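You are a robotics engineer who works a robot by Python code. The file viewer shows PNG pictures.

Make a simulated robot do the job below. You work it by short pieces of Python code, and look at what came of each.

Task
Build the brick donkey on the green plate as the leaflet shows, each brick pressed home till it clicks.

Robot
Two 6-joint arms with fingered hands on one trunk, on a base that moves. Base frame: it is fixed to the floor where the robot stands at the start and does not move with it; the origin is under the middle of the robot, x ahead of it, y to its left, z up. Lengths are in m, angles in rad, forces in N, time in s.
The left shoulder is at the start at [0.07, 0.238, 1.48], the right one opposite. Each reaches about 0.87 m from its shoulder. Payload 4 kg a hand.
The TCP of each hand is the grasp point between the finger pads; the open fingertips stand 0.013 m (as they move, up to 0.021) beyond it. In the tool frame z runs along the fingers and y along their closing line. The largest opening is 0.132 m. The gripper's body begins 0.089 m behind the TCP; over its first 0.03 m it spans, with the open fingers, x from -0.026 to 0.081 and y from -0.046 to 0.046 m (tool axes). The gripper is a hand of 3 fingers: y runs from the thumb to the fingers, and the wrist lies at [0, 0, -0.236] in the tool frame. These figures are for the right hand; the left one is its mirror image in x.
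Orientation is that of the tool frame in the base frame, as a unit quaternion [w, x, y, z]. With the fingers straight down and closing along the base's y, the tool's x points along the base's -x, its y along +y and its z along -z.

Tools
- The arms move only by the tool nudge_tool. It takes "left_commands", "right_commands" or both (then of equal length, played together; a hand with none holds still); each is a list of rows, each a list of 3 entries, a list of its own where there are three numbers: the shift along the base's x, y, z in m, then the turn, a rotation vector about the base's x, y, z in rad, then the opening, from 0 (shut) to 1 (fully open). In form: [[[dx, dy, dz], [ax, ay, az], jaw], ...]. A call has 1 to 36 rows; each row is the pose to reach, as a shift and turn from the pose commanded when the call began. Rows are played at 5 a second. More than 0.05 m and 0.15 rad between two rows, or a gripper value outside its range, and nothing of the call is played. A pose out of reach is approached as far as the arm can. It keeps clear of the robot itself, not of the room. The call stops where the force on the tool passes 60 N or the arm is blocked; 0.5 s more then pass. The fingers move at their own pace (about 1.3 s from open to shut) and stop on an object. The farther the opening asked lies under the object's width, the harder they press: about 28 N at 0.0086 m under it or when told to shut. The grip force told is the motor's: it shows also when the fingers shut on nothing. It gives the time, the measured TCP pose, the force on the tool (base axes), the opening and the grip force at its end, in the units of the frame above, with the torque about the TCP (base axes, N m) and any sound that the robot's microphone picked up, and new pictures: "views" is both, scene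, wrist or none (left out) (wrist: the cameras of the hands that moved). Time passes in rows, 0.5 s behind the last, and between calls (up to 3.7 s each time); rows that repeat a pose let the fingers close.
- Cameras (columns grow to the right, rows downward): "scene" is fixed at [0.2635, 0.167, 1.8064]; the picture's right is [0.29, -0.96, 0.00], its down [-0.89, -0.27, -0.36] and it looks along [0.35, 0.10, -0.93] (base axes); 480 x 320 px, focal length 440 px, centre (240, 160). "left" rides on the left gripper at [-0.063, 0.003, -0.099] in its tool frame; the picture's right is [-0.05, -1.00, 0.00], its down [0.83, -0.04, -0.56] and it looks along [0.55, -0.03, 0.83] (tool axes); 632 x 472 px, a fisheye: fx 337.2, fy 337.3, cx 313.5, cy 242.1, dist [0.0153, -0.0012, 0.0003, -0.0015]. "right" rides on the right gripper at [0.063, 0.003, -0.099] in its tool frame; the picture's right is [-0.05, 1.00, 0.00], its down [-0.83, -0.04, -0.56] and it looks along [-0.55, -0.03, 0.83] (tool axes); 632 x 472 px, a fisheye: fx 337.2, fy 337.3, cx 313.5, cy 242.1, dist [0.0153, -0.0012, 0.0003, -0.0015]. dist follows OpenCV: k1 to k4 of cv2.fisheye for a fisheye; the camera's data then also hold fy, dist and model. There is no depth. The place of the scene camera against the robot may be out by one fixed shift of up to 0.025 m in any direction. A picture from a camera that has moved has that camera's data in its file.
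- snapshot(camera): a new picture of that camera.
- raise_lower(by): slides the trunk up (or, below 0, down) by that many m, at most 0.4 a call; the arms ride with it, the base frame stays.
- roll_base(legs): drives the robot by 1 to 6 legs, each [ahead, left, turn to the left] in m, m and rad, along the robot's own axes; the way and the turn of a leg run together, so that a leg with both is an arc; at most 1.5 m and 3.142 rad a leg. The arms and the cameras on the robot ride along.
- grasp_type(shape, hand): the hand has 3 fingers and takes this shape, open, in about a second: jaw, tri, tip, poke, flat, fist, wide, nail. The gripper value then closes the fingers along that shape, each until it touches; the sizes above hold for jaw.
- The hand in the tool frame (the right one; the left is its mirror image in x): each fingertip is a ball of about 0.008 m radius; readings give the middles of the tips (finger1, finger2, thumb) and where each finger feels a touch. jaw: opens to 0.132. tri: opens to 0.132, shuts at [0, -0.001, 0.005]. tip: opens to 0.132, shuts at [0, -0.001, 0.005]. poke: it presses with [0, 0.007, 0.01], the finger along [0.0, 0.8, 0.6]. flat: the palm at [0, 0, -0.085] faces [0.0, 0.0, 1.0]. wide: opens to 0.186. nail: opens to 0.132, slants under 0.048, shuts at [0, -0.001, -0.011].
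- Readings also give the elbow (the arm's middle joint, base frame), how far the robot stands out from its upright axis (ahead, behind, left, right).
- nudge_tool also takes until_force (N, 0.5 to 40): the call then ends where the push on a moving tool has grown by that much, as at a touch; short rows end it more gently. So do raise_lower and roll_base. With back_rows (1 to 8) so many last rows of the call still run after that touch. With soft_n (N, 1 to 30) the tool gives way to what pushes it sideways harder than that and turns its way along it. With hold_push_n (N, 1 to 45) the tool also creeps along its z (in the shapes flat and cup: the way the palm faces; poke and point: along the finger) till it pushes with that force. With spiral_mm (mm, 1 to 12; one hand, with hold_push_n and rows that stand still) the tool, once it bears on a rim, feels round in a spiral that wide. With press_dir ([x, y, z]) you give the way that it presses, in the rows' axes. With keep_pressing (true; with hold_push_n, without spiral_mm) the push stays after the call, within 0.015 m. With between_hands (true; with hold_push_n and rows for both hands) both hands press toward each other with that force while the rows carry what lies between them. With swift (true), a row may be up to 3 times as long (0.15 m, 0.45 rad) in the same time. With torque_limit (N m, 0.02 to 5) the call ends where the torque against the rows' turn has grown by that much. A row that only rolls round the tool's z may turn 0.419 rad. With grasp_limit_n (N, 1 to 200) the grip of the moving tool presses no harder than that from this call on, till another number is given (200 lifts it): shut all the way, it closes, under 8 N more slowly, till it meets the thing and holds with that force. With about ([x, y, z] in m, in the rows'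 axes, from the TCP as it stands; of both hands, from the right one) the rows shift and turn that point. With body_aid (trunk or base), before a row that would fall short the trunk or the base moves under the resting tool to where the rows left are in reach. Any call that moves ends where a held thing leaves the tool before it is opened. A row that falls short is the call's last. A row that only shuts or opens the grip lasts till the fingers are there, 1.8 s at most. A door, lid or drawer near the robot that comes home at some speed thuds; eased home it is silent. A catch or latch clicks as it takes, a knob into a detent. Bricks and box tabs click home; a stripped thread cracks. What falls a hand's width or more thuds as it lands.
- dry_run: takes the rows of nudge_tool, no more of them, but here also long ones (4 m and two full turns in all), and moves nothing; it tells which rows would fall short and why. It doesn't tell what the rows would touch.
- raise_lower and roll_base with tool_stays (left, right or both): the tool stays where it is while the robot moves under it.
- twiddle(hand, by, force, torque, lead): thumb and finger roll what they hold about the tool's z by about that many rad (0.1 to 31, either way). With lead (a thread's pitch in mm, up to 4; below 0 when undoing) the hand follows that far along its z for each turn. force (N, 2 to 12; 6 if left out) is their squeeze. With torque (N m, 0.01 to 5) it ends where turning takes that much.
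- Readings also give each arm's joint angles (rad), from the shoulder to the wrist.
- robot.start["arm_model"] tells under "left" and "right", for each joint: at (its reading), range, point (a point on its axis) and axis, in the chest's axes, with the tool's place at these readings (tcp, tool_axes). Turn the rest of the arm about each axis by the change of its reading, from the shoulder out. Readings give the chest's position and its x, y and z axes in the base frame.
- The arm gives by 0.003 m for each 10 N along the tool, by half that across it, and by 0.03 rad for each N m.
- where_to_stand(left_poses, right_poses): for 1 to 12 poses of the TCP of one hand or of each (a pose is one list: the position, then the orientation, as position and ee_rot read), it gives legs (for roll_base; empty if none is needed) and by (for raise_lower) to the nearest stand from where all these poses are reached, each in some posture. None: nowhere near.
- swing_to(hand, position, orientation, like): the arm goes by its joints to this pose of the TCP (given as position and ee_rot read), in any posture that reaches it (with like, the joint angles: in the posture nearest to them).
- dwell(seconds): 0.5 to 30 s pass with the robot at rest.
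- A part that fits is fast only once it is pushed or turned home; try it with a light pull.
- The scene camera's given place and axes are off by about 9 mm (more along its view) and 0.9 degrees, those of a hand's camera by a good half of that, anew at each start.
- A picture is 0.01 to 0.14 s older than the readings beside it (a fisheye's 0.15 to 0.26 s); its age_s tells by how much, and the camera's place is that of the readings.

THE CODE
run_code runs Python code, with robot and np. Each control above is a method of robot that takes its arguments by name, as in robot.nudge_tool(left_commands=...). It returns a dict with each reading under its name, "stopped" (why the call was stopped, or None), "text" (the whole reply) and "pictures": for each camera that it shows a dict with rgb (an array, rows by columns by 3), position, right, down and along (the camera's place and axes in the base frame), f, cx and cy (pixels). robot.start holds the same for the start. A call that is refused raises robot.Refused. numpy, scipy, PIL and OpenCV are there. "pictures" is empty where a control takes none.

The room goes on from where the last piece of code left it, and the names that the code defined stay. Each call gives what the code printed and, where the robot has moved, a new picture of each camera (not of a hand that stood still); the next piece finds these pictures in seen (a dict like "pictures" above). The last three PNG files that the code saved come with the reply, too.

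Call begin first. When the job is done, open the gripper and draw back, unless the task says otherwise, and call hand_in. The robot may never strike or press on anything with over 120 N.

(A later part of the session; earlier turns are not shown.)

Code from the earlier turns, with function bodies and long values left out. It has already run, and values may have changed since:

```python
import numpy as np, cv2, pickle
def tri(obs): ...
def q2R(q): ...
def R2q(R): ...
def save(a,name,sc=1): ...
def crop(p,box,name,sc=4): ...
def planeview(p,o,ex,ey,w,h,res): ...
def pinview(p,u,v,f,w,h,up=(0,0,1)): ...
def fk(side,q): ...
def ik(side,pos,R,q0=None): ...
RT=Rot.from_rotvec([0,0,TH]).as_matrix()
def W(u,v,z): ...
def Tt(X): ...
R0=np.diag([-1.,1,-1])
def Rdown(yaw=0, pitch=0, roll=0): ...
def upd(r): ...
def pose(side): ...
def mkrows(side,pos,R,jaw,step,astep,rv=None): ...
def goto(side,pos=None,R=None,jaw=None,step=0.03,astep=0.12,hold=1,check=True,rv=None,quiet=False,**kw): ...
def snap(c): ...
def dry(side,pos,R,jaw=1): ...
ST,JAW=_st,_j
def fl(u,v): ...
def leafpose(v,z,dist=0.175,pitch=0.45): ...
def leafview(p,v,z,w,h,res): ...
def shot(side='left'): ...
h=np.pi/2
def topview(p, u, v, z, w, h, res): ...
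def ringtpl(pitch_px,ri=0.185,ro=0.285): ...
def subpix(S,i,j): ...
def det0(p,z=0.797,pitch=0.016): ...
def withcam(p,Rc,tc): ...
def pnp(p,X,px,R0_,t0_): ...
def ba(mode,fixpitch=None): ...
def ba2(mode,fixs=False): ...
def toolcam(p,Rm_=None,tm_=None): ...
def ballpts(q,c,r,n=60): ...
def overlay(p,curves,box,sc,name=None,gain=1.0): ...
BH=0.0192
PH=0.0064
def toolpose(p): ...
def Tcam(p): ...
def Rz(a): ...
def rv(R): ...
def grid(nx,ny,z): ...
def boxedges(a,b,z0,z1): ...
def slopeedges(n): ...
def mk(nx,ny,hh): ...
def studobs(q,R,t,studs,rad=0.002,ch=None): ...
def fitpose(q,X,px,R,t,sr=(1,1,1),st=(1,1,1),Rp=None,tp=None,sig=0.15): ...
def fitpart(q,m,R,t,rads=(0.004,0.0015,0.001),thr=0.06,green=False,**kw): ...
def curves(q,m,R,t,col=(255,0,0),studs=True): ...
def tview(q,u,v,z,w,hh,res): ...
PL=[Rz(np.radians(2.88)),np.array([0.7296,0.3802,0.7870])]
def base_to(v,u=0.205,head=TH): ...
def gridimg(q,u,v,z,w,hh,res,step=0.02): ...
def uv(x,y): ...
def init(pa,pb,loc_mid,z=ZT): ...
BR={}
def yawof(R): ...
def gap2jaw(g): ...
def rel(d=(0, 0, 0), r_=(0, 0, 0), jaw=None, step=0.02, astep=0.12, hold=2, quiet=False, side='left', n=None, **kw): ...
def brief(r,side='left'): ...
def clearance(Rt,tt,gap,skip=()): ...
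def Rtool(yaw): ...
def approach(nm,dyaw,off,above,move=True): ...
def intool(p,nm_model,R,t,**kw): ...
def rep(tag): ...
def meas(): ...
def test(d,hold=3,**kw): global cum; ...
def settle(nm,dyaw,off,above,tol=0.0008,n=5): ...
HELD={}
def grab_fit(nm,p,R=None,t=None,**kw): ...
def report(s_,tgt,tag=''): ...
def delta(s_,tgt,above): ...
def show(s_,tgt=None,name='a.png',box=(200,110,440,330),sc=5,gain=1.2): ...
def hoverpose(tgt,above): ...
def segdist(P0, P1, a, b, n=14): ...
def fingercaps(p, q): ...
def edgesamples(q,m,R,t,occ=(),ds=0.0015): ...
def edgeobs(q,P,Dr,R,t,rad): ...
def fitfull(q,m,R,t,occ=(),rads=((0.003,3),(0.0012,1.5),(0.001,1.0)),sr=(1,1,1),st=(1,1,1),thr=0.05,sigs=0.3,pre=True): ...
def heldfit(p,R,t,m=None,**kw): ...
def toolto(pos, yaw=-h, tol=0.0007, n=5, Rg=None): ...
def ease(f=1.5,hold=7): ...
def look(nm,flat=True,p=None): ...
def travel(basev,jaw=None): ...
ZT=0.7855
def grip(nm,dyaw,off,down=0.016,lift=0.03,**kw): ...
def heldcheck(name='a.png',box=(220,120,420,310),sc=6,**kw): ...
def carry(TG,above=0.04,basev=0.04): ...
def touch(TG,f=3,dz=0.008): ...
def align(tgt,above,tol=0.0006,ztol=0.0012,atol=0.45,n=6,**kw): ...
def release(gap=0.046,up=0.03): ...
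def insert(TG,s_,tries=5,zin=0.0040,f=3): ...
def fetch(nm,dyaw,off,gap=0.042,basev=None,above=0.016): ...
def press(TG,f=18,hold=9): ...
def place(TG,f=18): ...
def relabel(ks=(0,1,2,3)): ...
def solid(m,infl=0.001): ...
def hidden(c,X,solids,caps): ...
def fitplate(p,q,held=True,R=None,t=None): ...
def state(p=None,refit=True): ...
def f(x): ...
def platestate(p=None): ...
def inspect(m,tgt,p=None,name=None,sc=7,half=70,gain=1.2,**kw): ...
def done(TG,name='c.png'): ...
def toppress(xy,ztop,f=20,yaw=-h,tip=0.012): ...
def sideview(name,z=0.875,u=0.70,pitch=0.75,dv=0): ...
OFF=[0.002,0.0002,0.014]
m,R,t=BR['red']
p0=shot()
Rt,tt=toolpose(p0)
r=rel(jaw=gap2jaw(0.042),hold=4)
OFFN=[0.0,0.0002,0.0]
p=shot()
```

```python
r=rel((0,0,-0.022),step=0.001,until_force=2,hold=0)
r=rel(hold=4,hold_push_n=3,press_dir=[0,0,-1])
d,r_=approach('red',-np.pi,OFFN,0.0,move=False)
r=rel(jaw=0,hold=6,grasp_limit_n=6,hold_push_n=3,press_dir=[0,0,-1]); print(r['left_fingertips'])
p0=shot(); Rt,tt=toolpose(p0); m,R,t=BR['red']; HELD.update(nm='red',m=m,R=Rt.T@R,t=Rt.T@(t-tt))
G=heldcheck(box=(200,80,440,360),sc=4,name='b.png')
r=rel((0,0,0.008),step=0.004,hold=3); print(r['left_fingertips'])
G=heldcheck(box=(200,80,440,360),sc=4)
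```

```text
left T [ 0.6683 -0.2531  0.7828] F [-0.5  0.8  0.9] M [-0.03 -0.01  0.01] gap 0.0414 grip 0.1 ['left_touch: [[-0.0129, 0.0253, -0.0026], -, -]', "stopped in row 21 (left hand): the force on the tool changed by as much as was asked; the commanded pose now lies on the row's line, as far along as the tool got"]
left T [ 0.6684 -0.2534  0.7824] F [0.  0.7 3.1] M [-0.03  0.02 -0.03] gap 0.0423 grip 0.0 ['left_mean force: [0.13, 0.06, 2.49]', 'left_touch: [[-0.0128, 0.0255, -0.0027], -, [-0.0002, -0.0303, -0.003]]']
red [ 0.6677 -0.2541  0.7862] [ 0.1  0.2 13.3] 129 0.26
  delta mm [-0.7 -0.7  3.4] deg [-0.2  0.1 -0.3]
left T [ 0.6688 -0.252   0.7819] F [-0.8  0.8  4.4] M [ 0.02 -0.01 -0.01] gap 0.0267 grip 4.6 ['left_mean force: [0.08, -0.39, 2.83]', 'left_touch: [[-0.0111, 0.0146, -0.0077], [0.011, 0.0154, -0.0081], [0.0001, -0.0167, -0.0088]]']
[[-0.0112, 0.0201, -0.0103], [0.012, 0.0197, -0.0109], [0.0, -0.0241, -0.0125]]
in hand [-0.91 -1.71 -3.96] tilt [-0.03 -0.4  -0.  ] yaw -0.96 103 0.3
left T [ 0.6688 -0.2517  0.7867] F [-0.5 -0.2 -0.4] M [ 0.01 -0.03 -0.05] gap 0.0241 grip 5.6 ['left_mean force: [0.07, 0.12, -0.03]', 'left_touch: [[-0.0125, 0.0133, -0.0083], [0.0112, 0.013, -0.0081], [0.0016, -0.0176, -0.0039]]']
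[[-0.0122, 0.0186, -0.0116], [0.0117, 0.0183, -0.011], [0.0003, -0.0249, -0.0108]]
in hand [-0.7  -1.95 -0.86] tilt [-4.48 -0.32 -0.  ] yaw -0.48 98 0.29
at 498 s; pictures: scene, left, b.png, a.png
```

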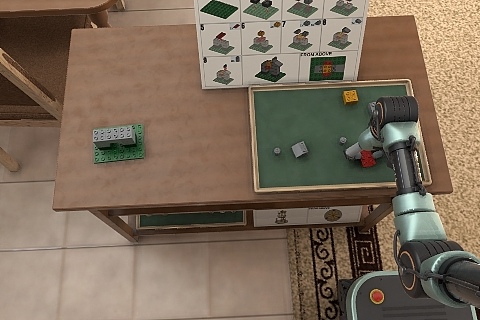

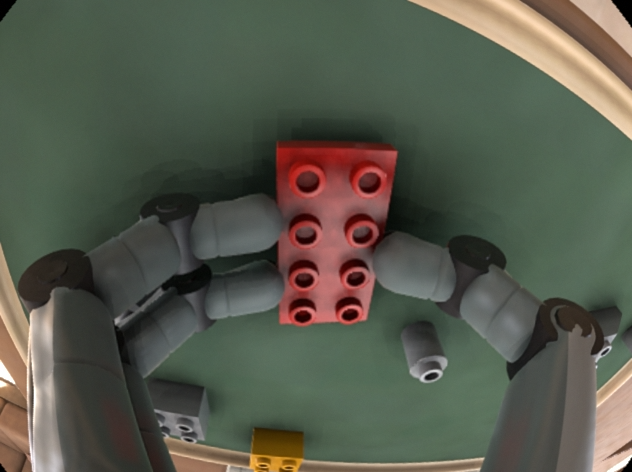

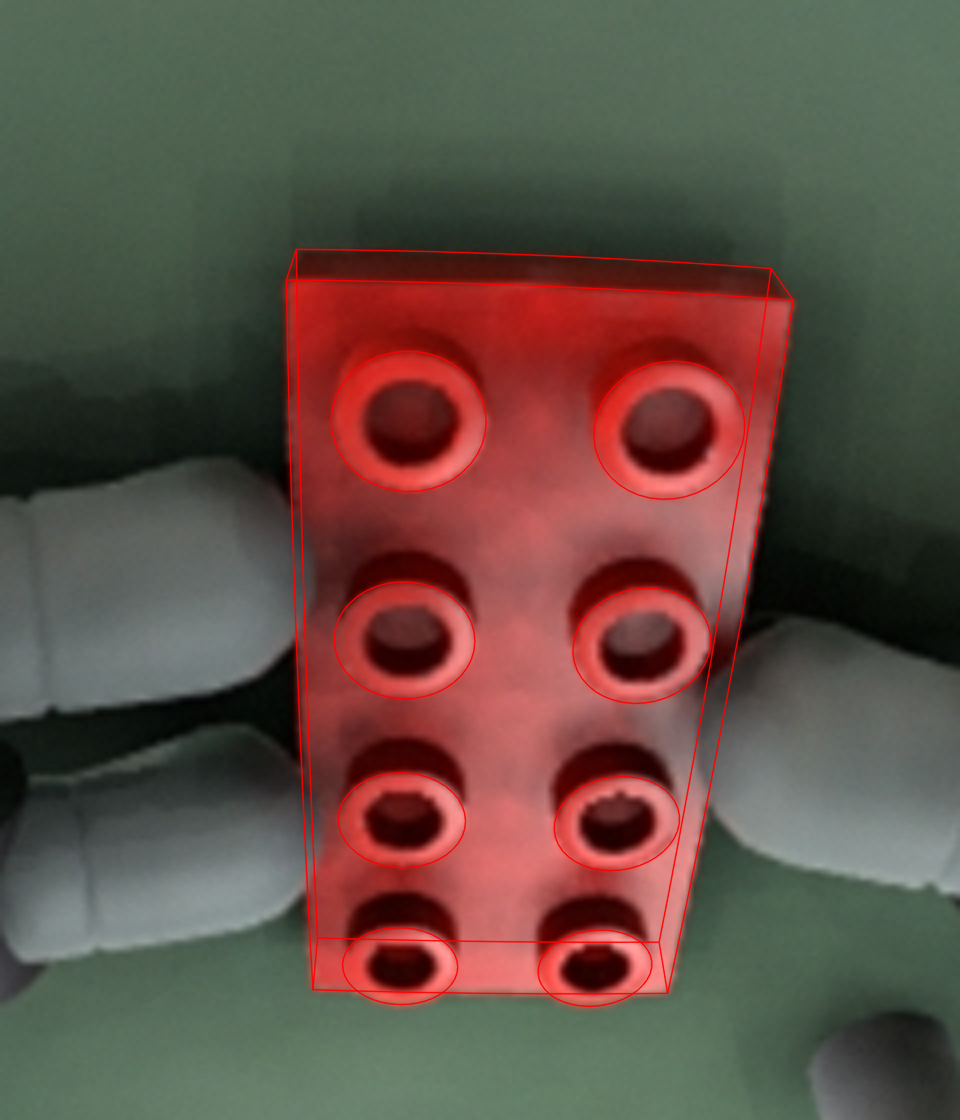

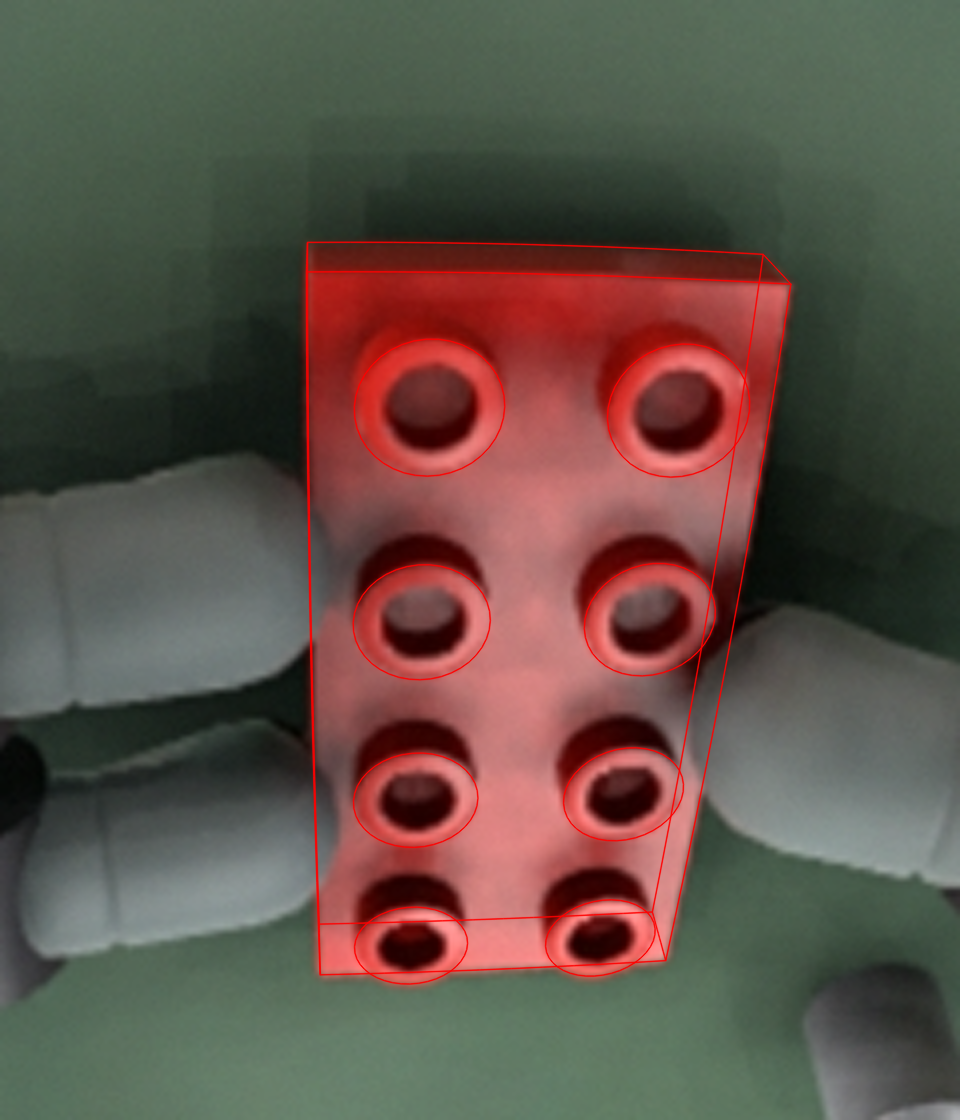

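```python
r=rel((0,0,0.003),step=0.001,hold=3); print(r['left_fingertips'])
G=heldcheck(box=(200,80,440,360),sc=4)
r=upd(robot.dwell(seconds=3)); brief(r)
G=heldcheck(box=(200,80,440,360),sc=4)
```

```text
left T [ 0.6688 -0.2516  0.79  ] F [-0.8 -0.5  0. ] M [0.01 0.02 0.  ] gap 0.0239 grip 5.7 ['left_mean force: [0.13, 0.29, -0.18]', 'left_touch: [[-0.0101, 0.0141, -0.0045], [0.0127, 0.0144, -0.0037], [0.0031, -0.0166, -0.004]]']
[[-0.0122, 0.0186, -0.0116], [0.0117, 0.0183, -0.011], [0.0, -0.0231, -0.0107]]
in hand [-0.69 -1.65  1.02] tilt [-0.41 -0.59 -0.  ] yaw -0.58 95 0.27
left T [ 0.6689 -0.2516  0.7901] F [-0.4  1.1  0.2] M [-0.   -0.01  0.  ] gap 0.0237 grip 6.2 ['left_mean force: [-0.11, 0.06, 0.0]', 'left_touch: [[-0.0105, 0.0148, -0.0043], [0.0124, 0.0145, -0.0045], [0.0037, -0.0165, -0.0031]]']
in hand [-0.69 -1.66  1.04] tilt [-0.37 -0.61 -0.  ] yaw -0.59 95 0.27
at 503 s; pictures: scene, a.png
```

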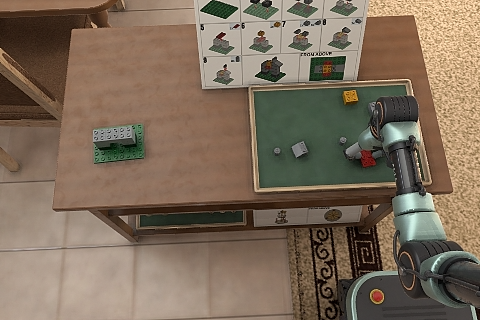

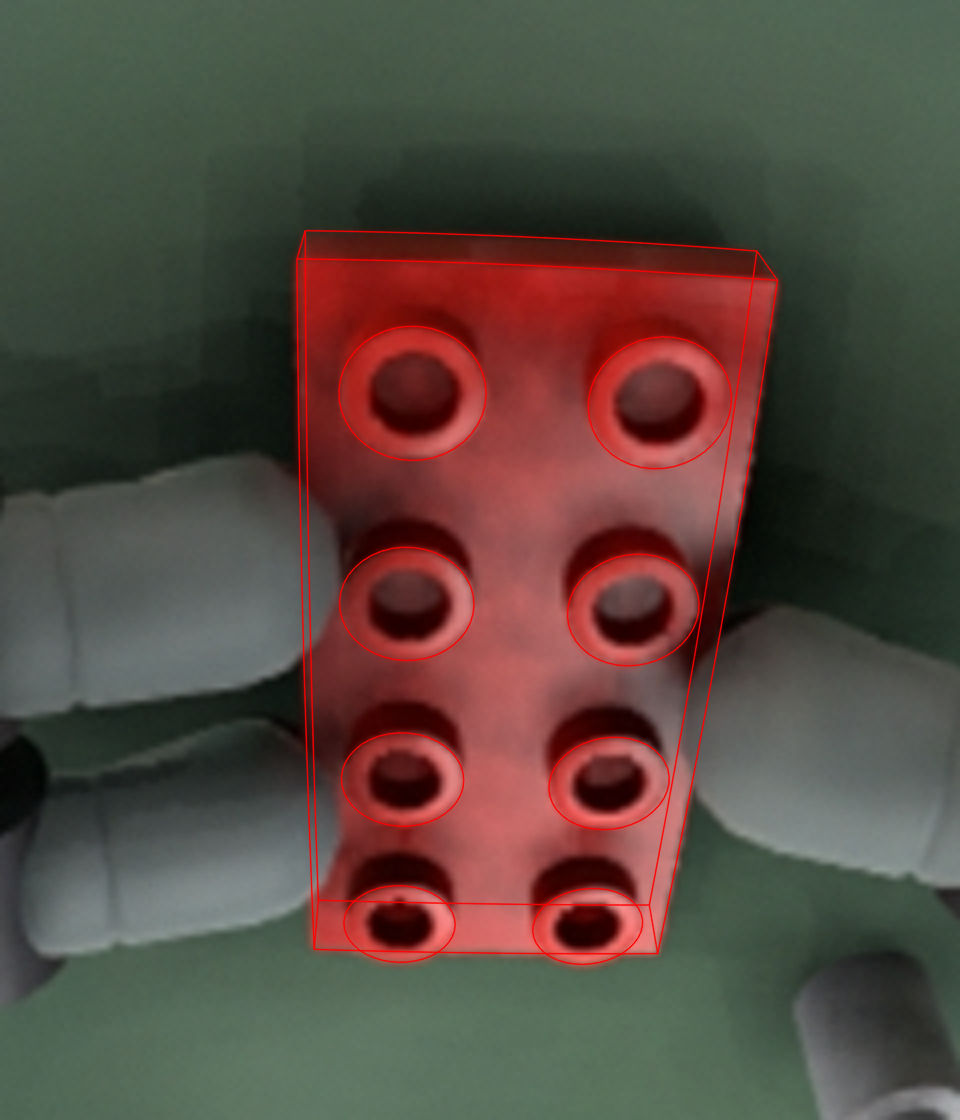

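```python
r=rel((0,0,0.006),step=0.003,hold=1,quiet=True)
G=heldcheck(box=(200,80,440,360),sc=4,name=None)
for d in [(-0.02,0,0),(0.02,0,0),(-0.01,-0.015,0),(0.01,0.015,0),(0,0,0.015),(0,0,-0.015)]:
    rel(d,step=0.02,hold=0,quiet=True)
r=upd(robot.dwell(seconds=8)); brief(r)
G=heldcheck(box=(200,80,440,360),sc=4)
```

```text
in hand [-0.64 -1.7   1.03] tilt [-0.92 -0.25 -0.  ] yaw -0.58 95 0.24
left T [ 0.6672 -0.252   0.7974] F [ 0.2  0.  -0.4] M [-0.01  0.   -0.02] gap 0.0237 grip 6.2 ['left_mean force: [0.04, -0.03, -0.05]', 'left_touch: [[-0.0108, 0.0139, -0.0041], [0.0138, 0.0147, -0.0043], [0.0036, -0.0167, -0.0026]]']
in hand [-0.63 -1.48  1.02] tilt [-0.3  -0.19 -0.  ] yaw -0.55 96 0.23
at 516 s; pictures: scene, left, a.png
```

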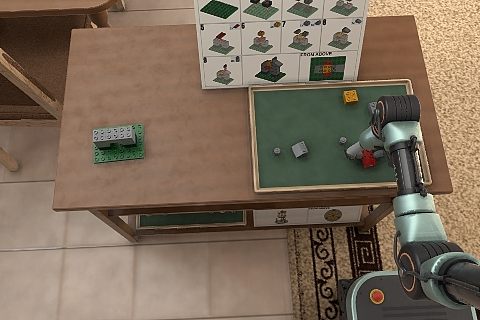

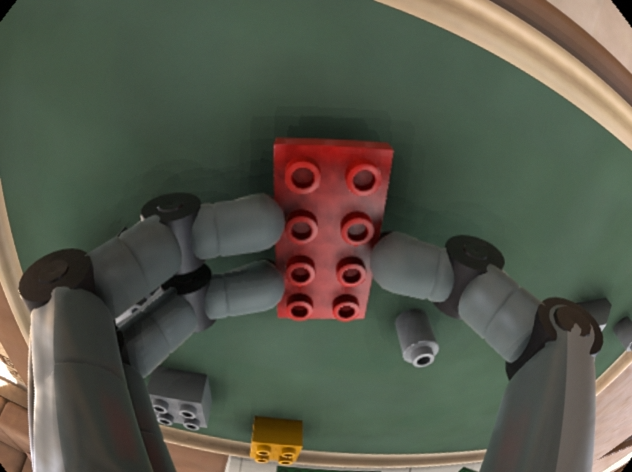

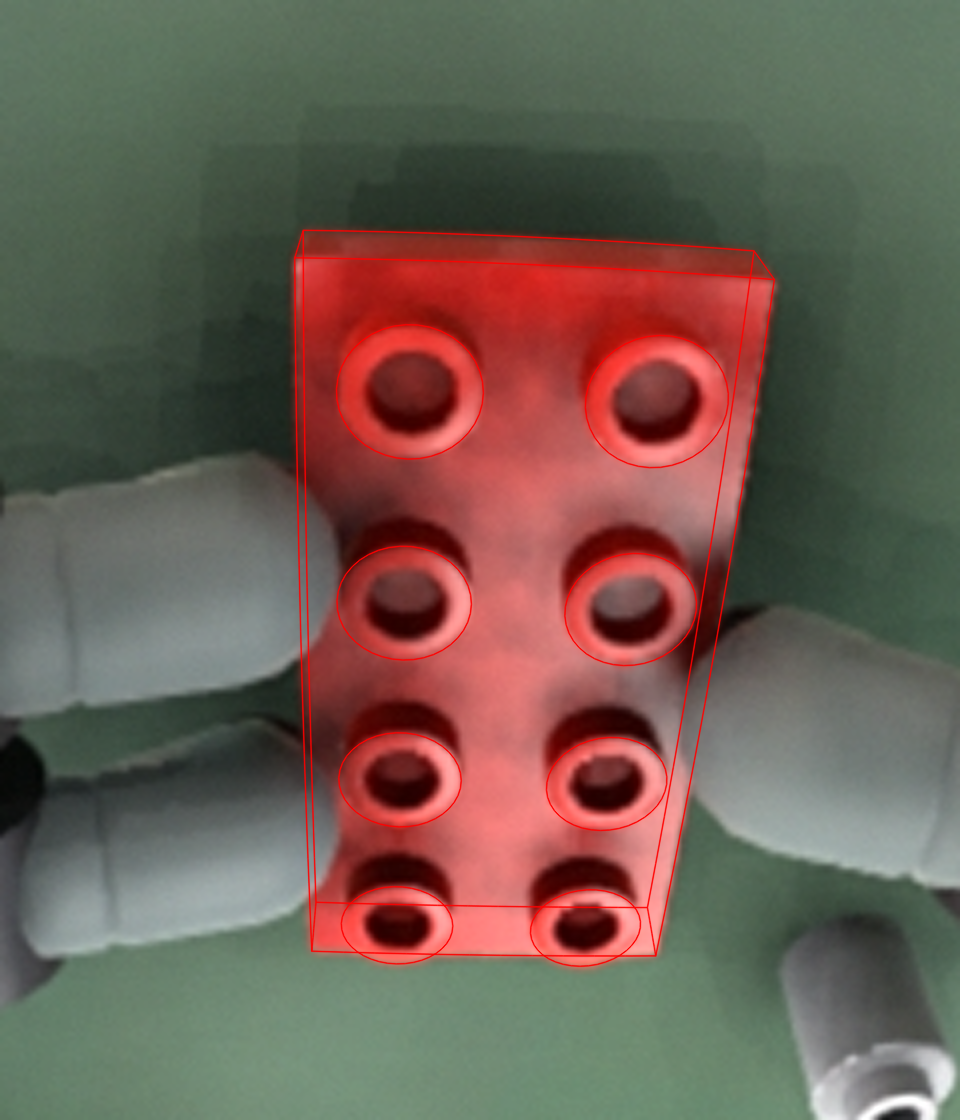

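```python
del BR['red']
goto('left',W(0.668,-0.25,0.835),None,step=0.008,hold=0,quiet=True)
goto('left',W(0.668,-0.215,0.835),Rdown(-np.pi+0.07),step=0.008,astep=0.04,hold=0,quiet=True)
base_to(-0.12)
G=heldcheck(name=None)
rel((0,0,0.04),step=0.008,hold=0,quiet=True)
base_to(0.04)
G=heldcheck(name=None)
TG=(0.0,np.array([0,0,3*BH]))
pos,R=hoverpose(TG,0.028); print(Tt(pos),rv(RT.T@R@R0.T))
goto('left',pos,R,step=0.008,astep=0.04,hold=3)
s_=align(TG,0.012,tol=0.001,n=3); show(s_,TG,box=(150,40,500,380),sc=3)
```

```text
base [ 0.202 -0.11 ] 0.332 None L [0.671 0.183 0.834] gap 0.0237
in hand [-0.27 -1.48  1.63] tilt [-0.79  0.18  0.  ] yaw -0.37 94 0.27
base [0.207 0.045] 0.333 None L [0.673 0.339 0.877] gap 0.0237
in hand [-0.31 -1.57  1.55] tilt [-0.33  0.1   0.  ] yaw -0.45 94 0.34
[0.72849213 0.37763701 0.87353971] [-1.68072416e-01  5.05162466e-01 -1.76225302e+02]
left T [0.7284 0.3775 0.8742] F [ 1.  -0.2  0.4] M [-0.02  0.01  0.03] gap 0.0237 grip 6.4 ['left_mean force: [0.14, 0.05, -0.09]', 'left_touch: [[-0.0103, 0.0138, -0.0046], [0.0133, 0.0141, -0.0039], [0.0028, -0.0174, -0.0026]]']
align err mm [-0.9  -0.96 28.13] deg [ 0.3  -0.14  0.13] | hand [-0.45 -1.49  1.42] 95 0.36 | plate [0.7289 0.3804 0.787 ] 4.27 16 0.22
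align err mm [-1.03 -1.92 13.12] deg [ 0.21 -0.02  0.15] | hand [-0.55 -1.48  1.31] 96 0.22 | plate [0.7289 0.38   0.786 ] 4.25 16 0.17
align err mm [-0.86  0.64 12.3 ] deg [0.18 0.01 0.16] | hand [-0.54 -1.48  1.31] 95 0.31 | plate [0.7284 0.3799 0.7862] 4.29 16 0.18
at 530 s; pictures: scene, right, left, a.png
```

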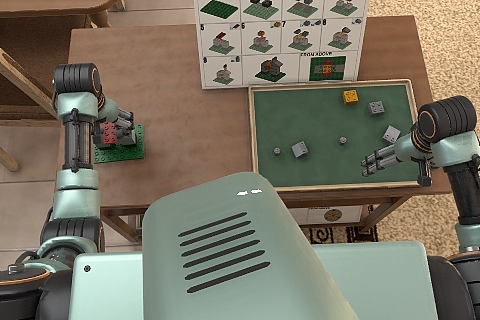

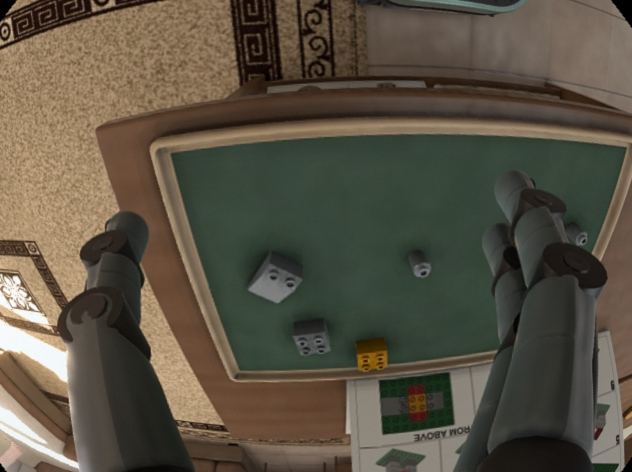

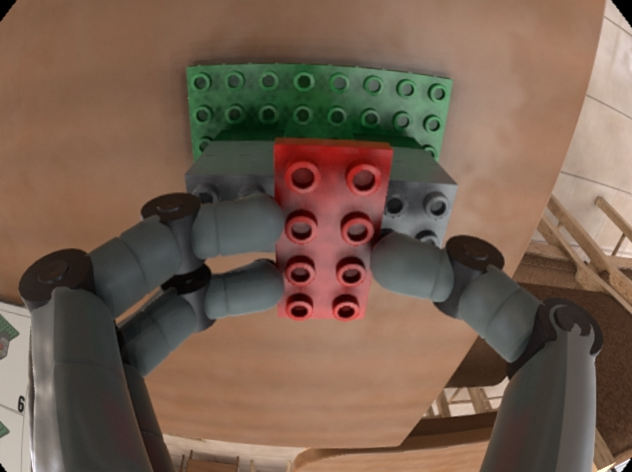

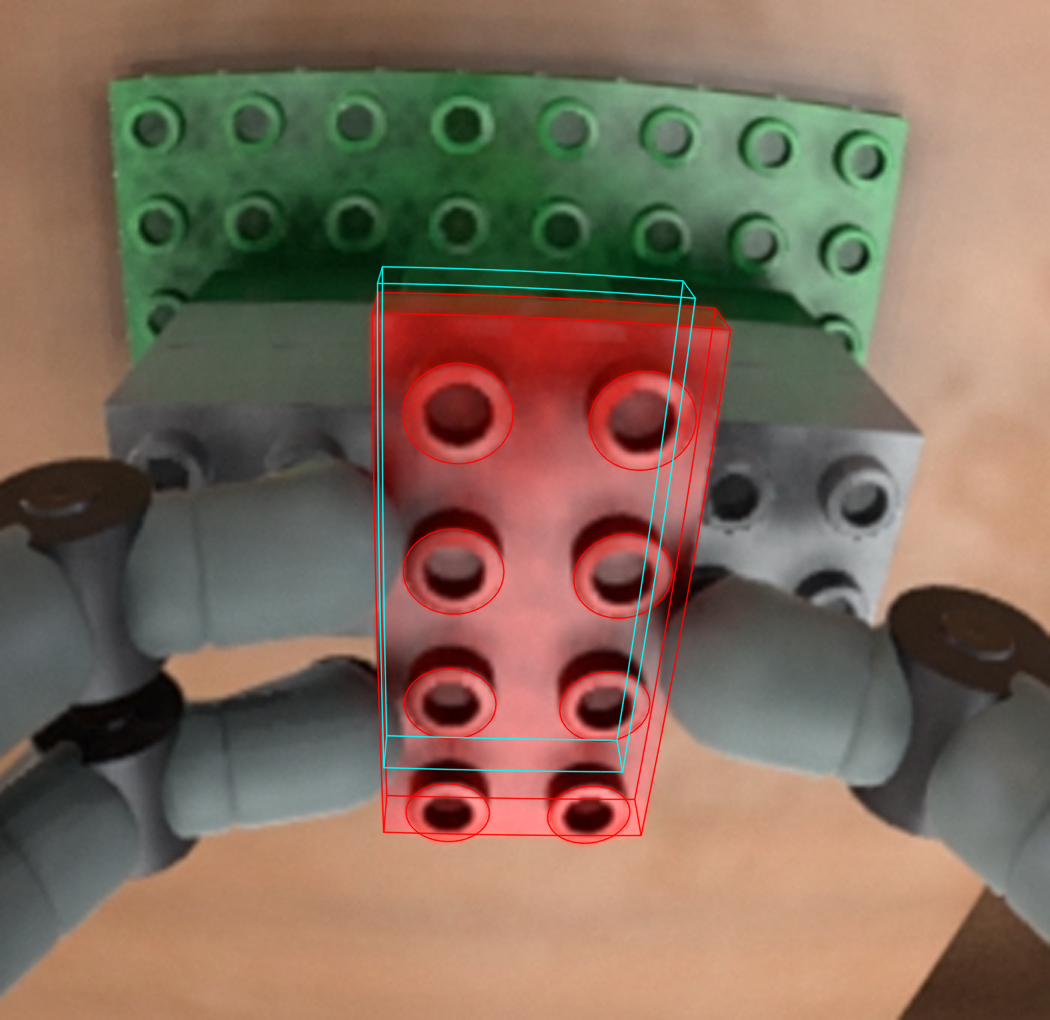

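```python
s_=align(TG,0.0062,n=5,tol=0.0005)
s_=touch(TG,f=2,dz=0.006); show(s_,TG,box=(150,40,500,380),sc=3)
```

```text
align err mm [-0.85  0.63 12.3 ] deg [0.19 0.02 0.16] | hand [-0.54 -1.49  1.32] 95 0.28 | plate [0.7284 0.3799 0.7862] 4.29 16 0.2
align err mm [-0.18  0.38  7.12] deg [0.2  0.12 0.19] | hand [-0.6  -1.46  1.23] 93 0.23 | plate [0.7284 0.3799 0.7856] 4.28 16 0.18
left T [0.7302 0.3783 0.8507] F [0.9 0.  0. ] M [ 0.02  0.03 -0.01] gap 0.0237 grip 6.1 ['left_touch: [[-0.0117, 0.0144, -0.0038], [0.0129, 0.0142, -0.0045], [0.0034, -0.0174, -0.0034]]', "stopped in row 5 (left hand): the force on the tool changed by as much as was asked; the commanded pose now lies on the row's line, as far along as the tool got"]
touch err mm [ 0.89 -0.19  4.84] deg [0.23 0.17 0.15] | hand [-0.62 -1.44  1.18] 95 0.26 | plate [0.7284 0.3793 0.7871] 4.29 16 0.22
at 533 s; pictures: scene, left, a.png
```

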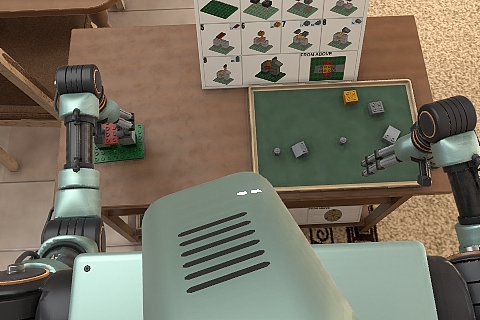

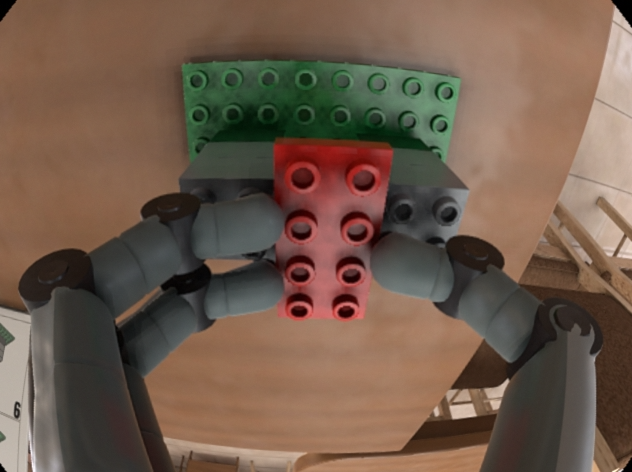

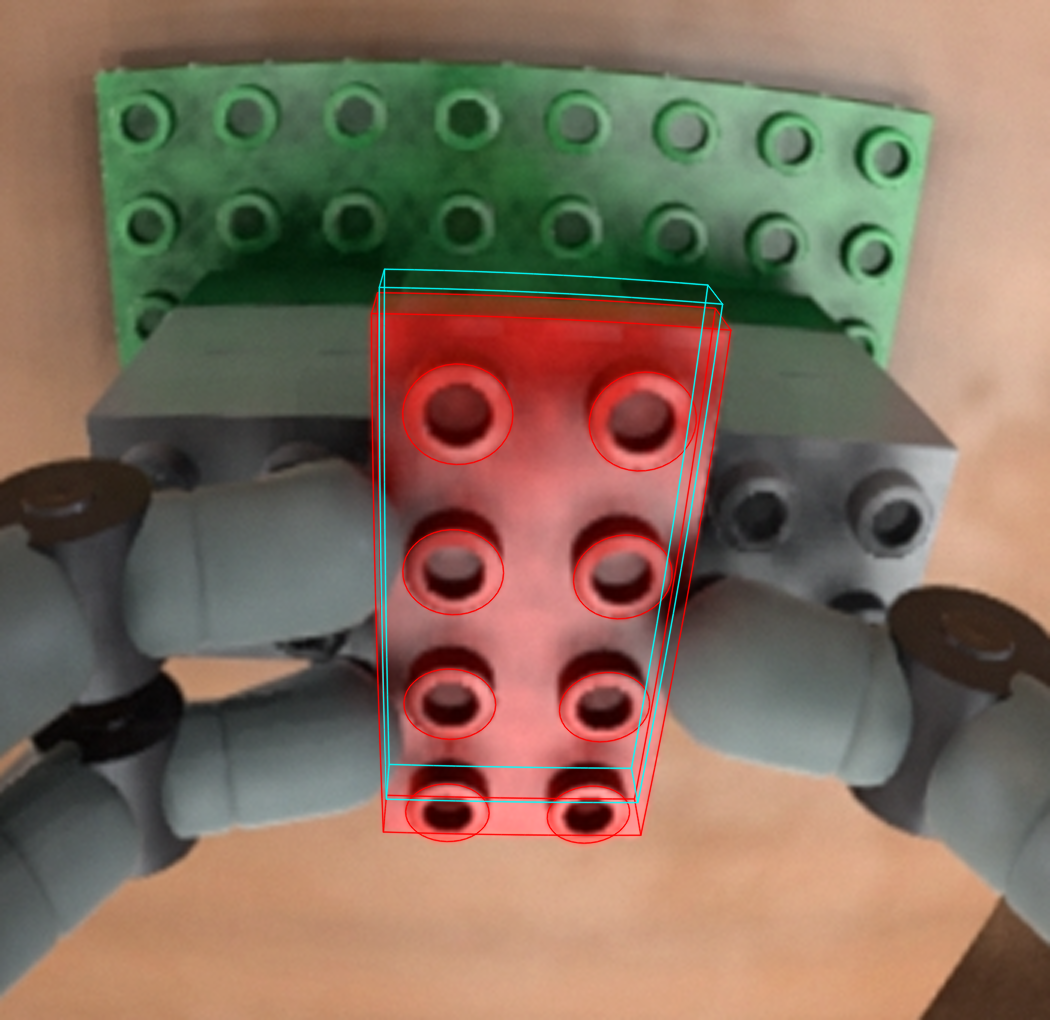

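```python
ok,s_=insert(TG,s_,f=2,tries=4); print(ok); show(s_,TG,box=(150,40,500,380),sc=3)
```

```text
up err mm [-0.23 -0.68  5.94] deg [0.34 0.27 0.18] | hand [-0.63 -1.45  1.16] 96 0.26 | plate [0.7284 0.3797 0.7864] 4.23 16 0.18
left T [0.7275 0.3791 0.8502] F [ 0.7 -0.   0.2] M [-0.02 -0.02  0.02] gap 0.0237 grip 5.8 ['left_touch: [[-0.0109, 0.0137, -0.0035], [0.0135, 0.0135, -0.0039], [0.0034, -0.0171, -0.0034]]', "stopped in row 4 (left hand): the force on the tool changed by as much as was asked; the commanded pose now lies on the row's line, as far along as the tool got"]
touch err mm [-0.71 -0.71  4.87] deg [0.47 0.27 0.24] | hand [-0.64 -1.43  1.11] 94 0.23 | plate [0.7273 0.3804 0.7863] 4.29 16 0.18
  up err mm [ 0.3  -0.27  6.02] deg [0.46 0.25 0.22] | hand [-0.65 -1.41  1.1 ] 95 0.26 | plate [0.7285 0.3797 0.7871] 4.27 16 0.18
left T [0.7301 0.3796 0.8498] F [ 0.6 -0.8  0.4] M [-0.01 -0.04 -0.02] gap 0.0237 grip 6.1 ['left_touch: [[-0.011, 0.0142, -0.0042], [0.0126, 0.0137, -0.0043], [0.0036, -0.017, -0.0026]]', "stopped in row 4 (left hand): the force on the tool changed by as much as was asked; the commanded pose now lies on the row's line, as far along as the tool got"]
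touch err mm [0.49 0.34 4.9 ] deg [0.58 0.21 0.19] | hand [-0.61 -1.4   1.16] 94 0.28 | plate [0.7273 0.38   0.7859] 4.3 16 0.19
  up err mm [ 0.36 -0.46  6.09] deg [0.54 0.25 0.16] | hand [-0.61 -1.39  1.16] 95 0.26 | plate [0.7278 0.3806 0.7864] 4.36 16 0.16
left T [0.7286 0.3789 0.8497] F [-0.4  0.8 -0.7] M [-0.01  0.01 -0.01] gap 0.0237 grip 5.7 ['left_touch: [[-0.0117, 0.0143, -0.0042], [0.0126, 0.0136, -0.0045], [0.0031, -0.0167, -0.0026]]', "stopped in row 6 (left hand): the force on the tool changed by as much as was asked; the commanded pose now lies on the row's line, as far along as the tool got"]
touch err mm [-0.47 -0.17  3.79] deg [0.69 0.32 0.06] | hand [-0.63 -1.41  1.15] 95 0.27 | plate [0.7283 0.3801 0.7865] 4.51 16 0.19
True
at 541 s; pictures: scene, a.png
```

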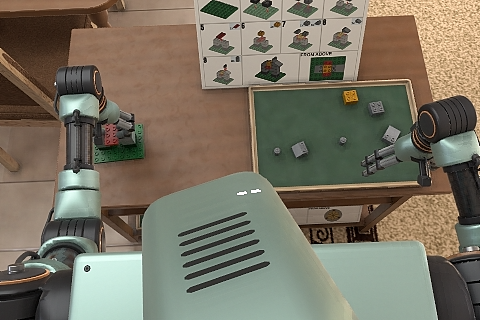

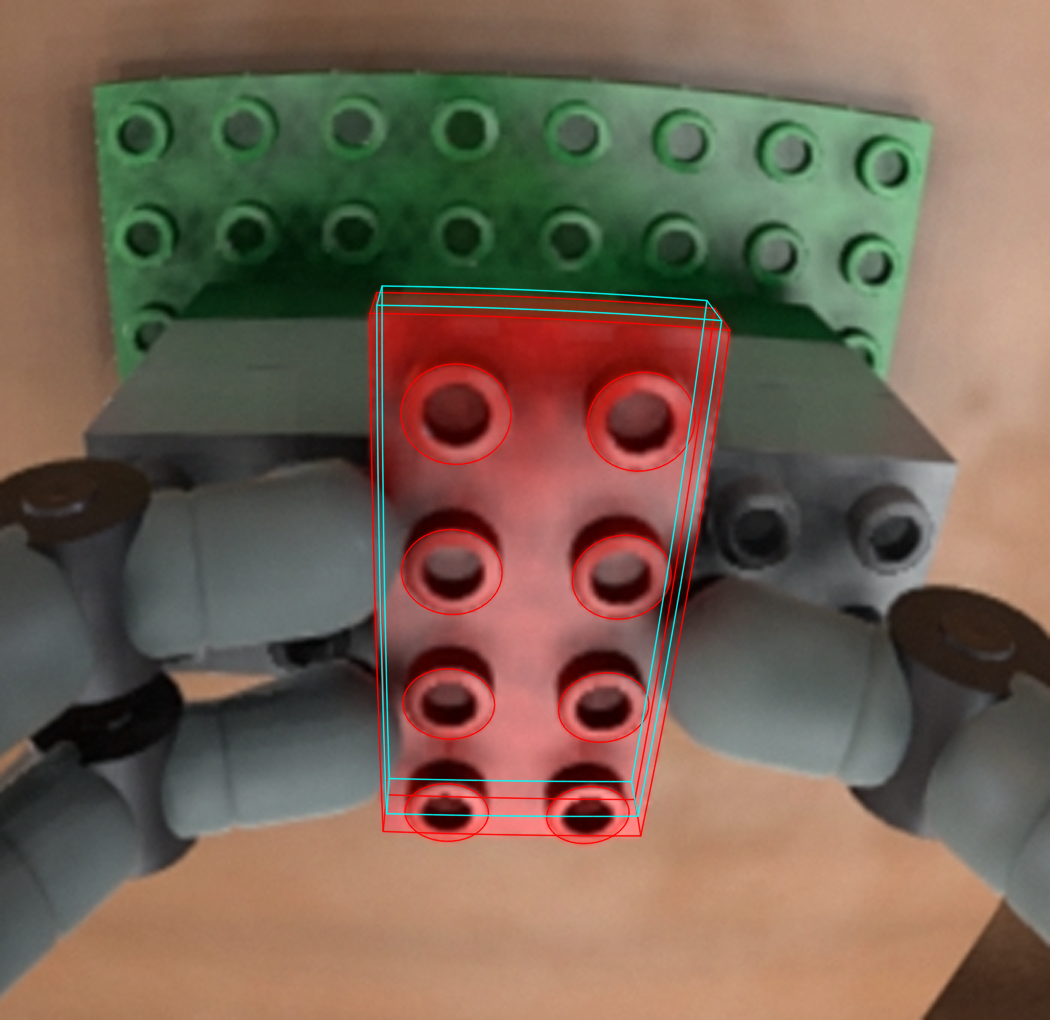

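```python
r,s_=press(TG,10,hold=8); show(s_,TG,box=(150,40,500,380),sc=3)
```

```text
left T [0.7287 0.3789 0.8457] F [-2.   0.8  9.2] M [0.02 0.02 0.  ] gap 0.0249 grip 5.8 ['left_mean force: [-1.71, 0.22, 8.28]', 'left_touch: [[-0.0124, 0.0156, -0.0047], [0.0109, 0.014, -0.0038], [0.0022, -0.017, -0.004]]']
pressed err mm [-0.53 -0.19  2.97] deg [ 1.97  0.68 -0.08] | hand [-0.73 -1.3   0.15] 98 0.24 | plate [0.7288 0.3801 0.786 ] 4.41 16 0.2
at 543 s; pictures: scene, a.png
```

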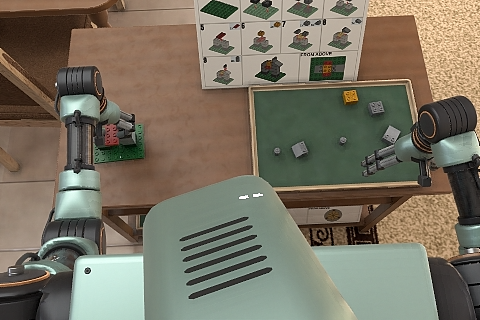

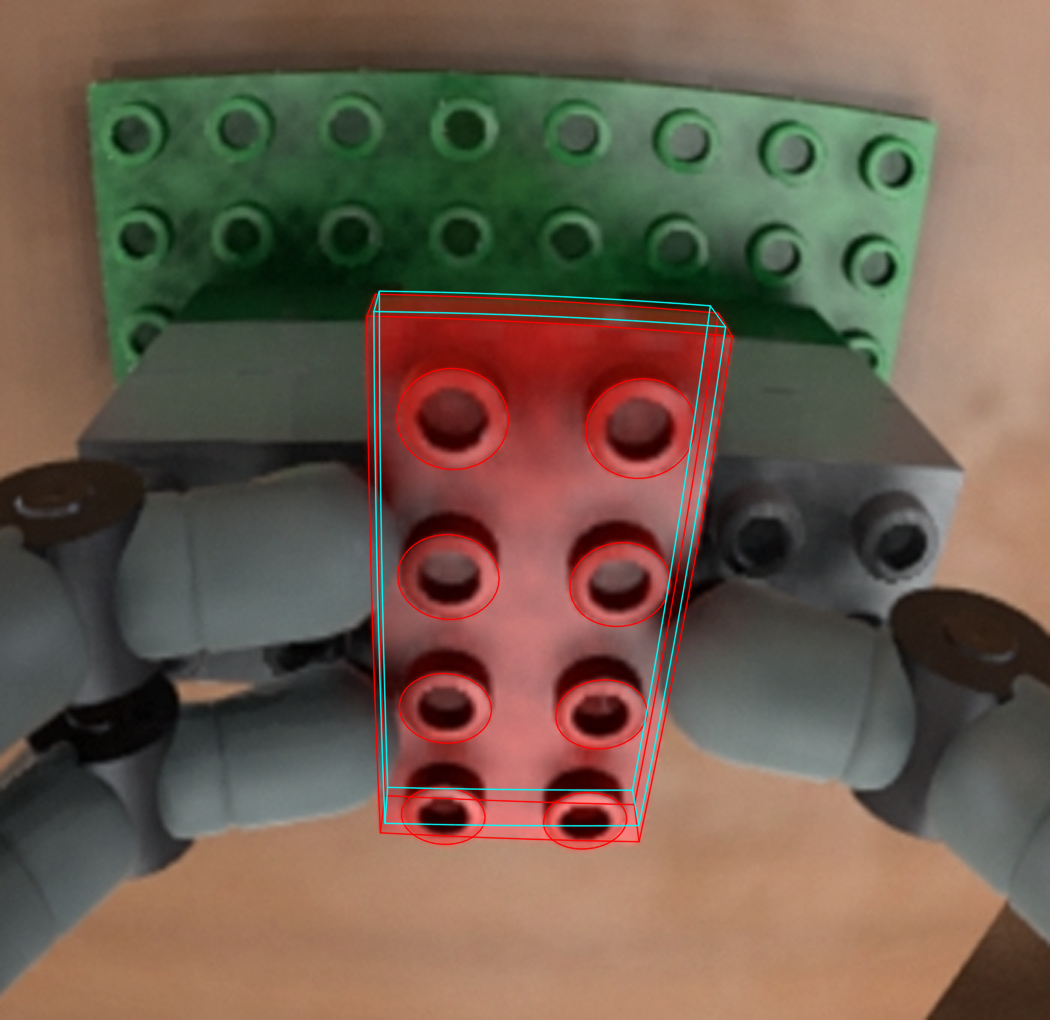

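```python
r=ease(1.5,hold=6); brief(r)
r=rel(jaw=gap2jaw(0.042),hold=3)
r=rel((0,0,0.045),step=0.005,hold=2,grasp_limit_n=200)
done(TG,'b.png')
r=upd(robot.grasp_type(shape='jaw',hand='left')); JAW['left']=1.0
goto('left',W(PL[1][0],PL[1][1],0.895),Rdown(-h+yawof(PL[0])),jaw=0,hold=3)
r=toppress((0,0),3*BH+PH+0.003,f=20)
rel((0,0,0.01),jaw=0.6,hold=3,quiet=True)
inspect('p42',TG,name='a.png',sc=3,half=110);
```

```text
left T [0.7285 0.3787 0.8462] F [-0.8  0.7  2.7] M [0.02 0.02 0.02] gap 0.0239 grip 5.8 ['left_mean force: [-0.53, 0.25, 3.06]', 'left_touch: [[-0.0121, 0.0155, -0.0033], [0.01, 0.0149, -0.0038], [0.0023, -0.0167, -0.0043]]']
left T [0.7285 0.3791 0.8455] F [-0.2  0.4  0.6] M [ 0.   -0.02 -0.02] gap 0.0415 grip 0.1 ['left_mean force: [0.09, -0.16, 0.66]']
left T [0.7295 0.3773 0.8914] F [ 0.6  0.5 -0.6] M [ 0.04  0.05 -0.04] gap 0.0415 grip 0.1 ['left_mean force: [0.04, -0.17, -0.01]']
inspect err mm [-0.67 -0.1   3.3 ] deg [2.27 1.07 0.  ] 127 0.18 plate [0.7284 0.3792 0.7872] [-0.08  0.03  4.41] 13 0.27
left T [0.7269 0.3802 0.8956] F [-0.4  0.3 -0.4] M [ 0.02  0.   -0.03] gap 0.0291 grip 0.0 ['left_mean force: [0.08, 0.03, 0.0]']
toolto [  1.2  -0.2 -17.7] [0.1 0.2 0.2] 13 0.31
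toolto [-0.7 -0.3 -0. ] [0.1 0.1 0.2] 11 0.29
left T [0.7307 0.3797 0.8635] F [-0.9 -0.5 20. ] M [-0.03 -0.01 -0.01] gap 0.0003 grip 5.0 ['left_mean force: [-0.52, -0.72, 15.72]', 'heard: click']
inspect err mm [ 0.1  -0.32  0.11] deg [0.37 0.5  0.05] 152 0.25 plate [0.7269 0.3794 0.7872] [-0.14  0.07  4.44] 11 0.28
at 566 s; pictures: scene, left, b.png, a.png
```

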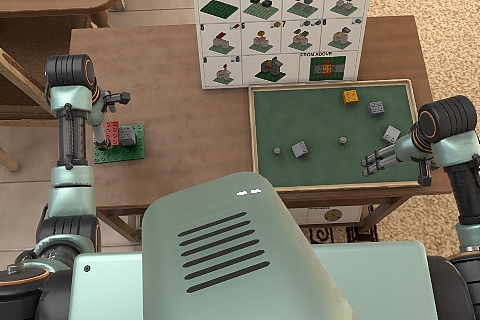

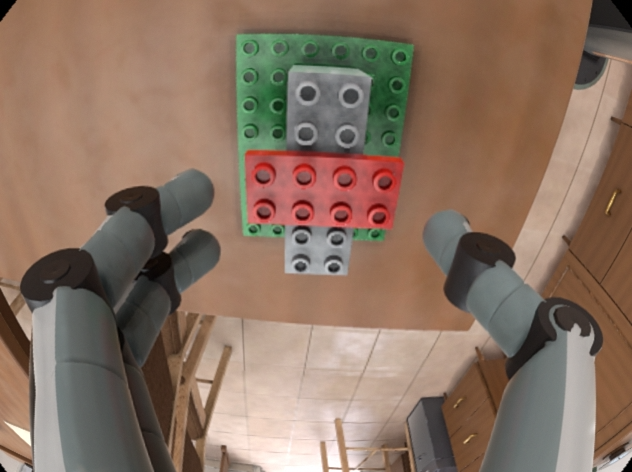

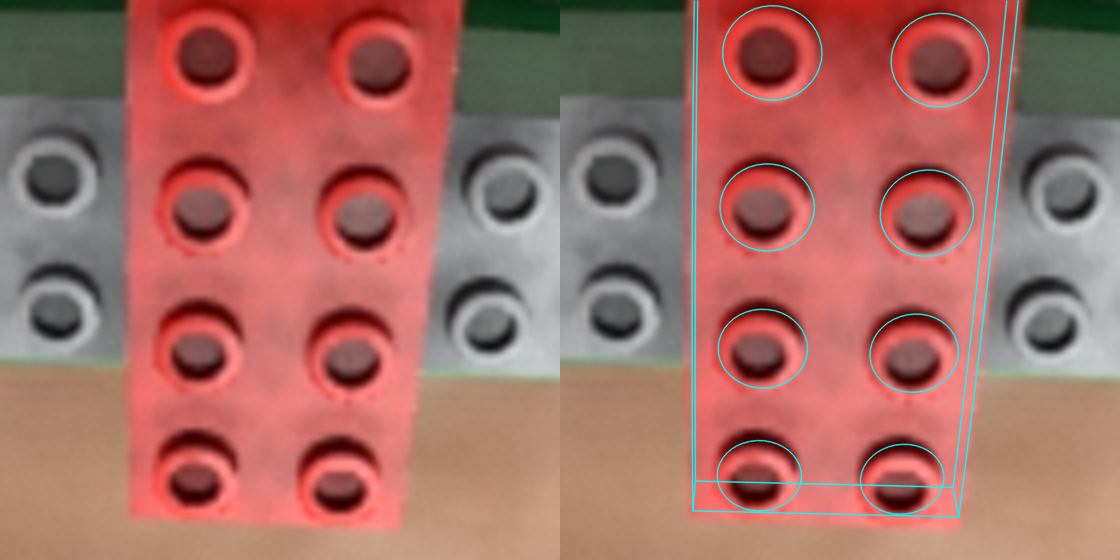

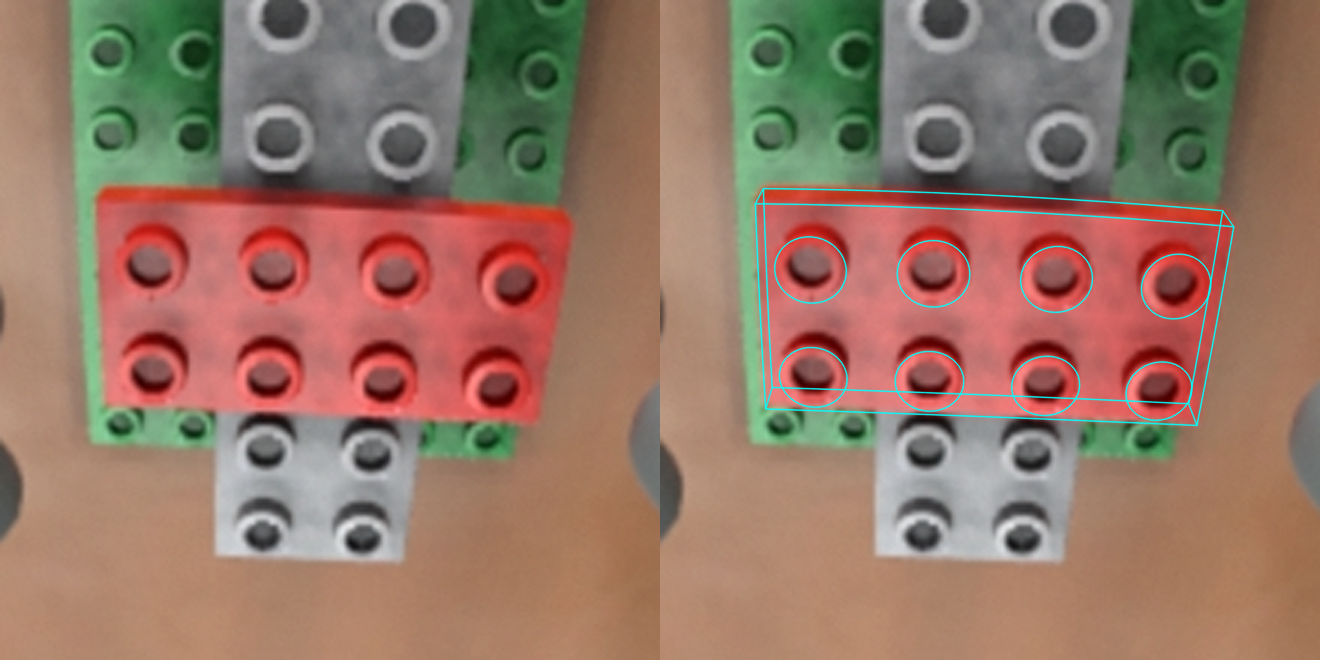

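```python
def travel(basev,jaw=None,u=0.205,z=0.925):
    c=Tt(pose('left')[0])
    if c[2]<z-0.01: rel((0,0,z-0.005-c[2]),step=0.015,hold=0,quiet=True)
    x,y,hd=ST['r']['robot x, y, heading']; b=Tt([x,y,0])
    goto('left',W(b[0]+0.49,max(c[1],b[1]+0.26),z),Rdown(-h),jaw=jaw,quiet=True)
    return base_to(basev,u)
OFF=[0,0.0002,0.019]
m,R,t=BR['yellow']
for g in (0.038,0.042):
  for ox in (0,0.001,0.002): print(g,ox,clearance(Rtool(yawof(R)-np.pi),t+R@[ox,0,0.019],g,skip=['yellow']))
travel(-0.52,jaw=gap2jaw(0.040),u=0.26)
print(dry('left',W(t[0],t[1],0.803),Rdown(yawof(R)-np.pi)))
goto('left',W(t[0]-0.01,t[1],0.88),Rdown(yawof(R)-np.pi),hold=0,quiet=True)
goto('left',W(t[0],t[1],0.85),Rdown(yawof(R)-np.pi),hold=3,quiet=True)
look('yellow'); look('greyB')
m,R,t=BR['yellow']
for ox in (0,0.001,0.002): print(ox,clearance(Rtool(yawof(R)-np.pi),t+R@[ox,0,0.019],0.04,skip=['yellow']))
```

```text
0.038 0 {'greyB': np.float64(7.5)}
0.038 0.001 {'greyB': np.float64(8.4)}
0.038 0.002 {'greyB': np.float64(9.3)}
0.042 0 {'greyB': np.float64(7.0)}
0.042 0.001 {'greyB': np.float64(8.0)}
0.042 0.002 {'greyB': np.float64(9.0)}
base [ 0.262 -0.505] 0.33 None L [ 0.747 -0.173  0.923] gap 0.0407
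every row is in reach
left fingertips at the last pose, as now bent (base frame): [[0.862, 0.023, 0.798], [0.884, 0.033, 0.798], [0.848, 0.081, 0.799]]
yellow [ 0.8301 -0.232   0.7861] [ 0.  -0.2  5.7] 112 0.26
greyB [ 0.7942 -0.2951  0.7857] [-0.2 -0.1  8.1] 108 0.12
0 {'greyB': np.float64(6.9)}
0.001 {'greyB': np.float64(7.9)}
0.002 {'greyB': np.float64(8.9)}
at 577 s; pictures: scene, right, left
```

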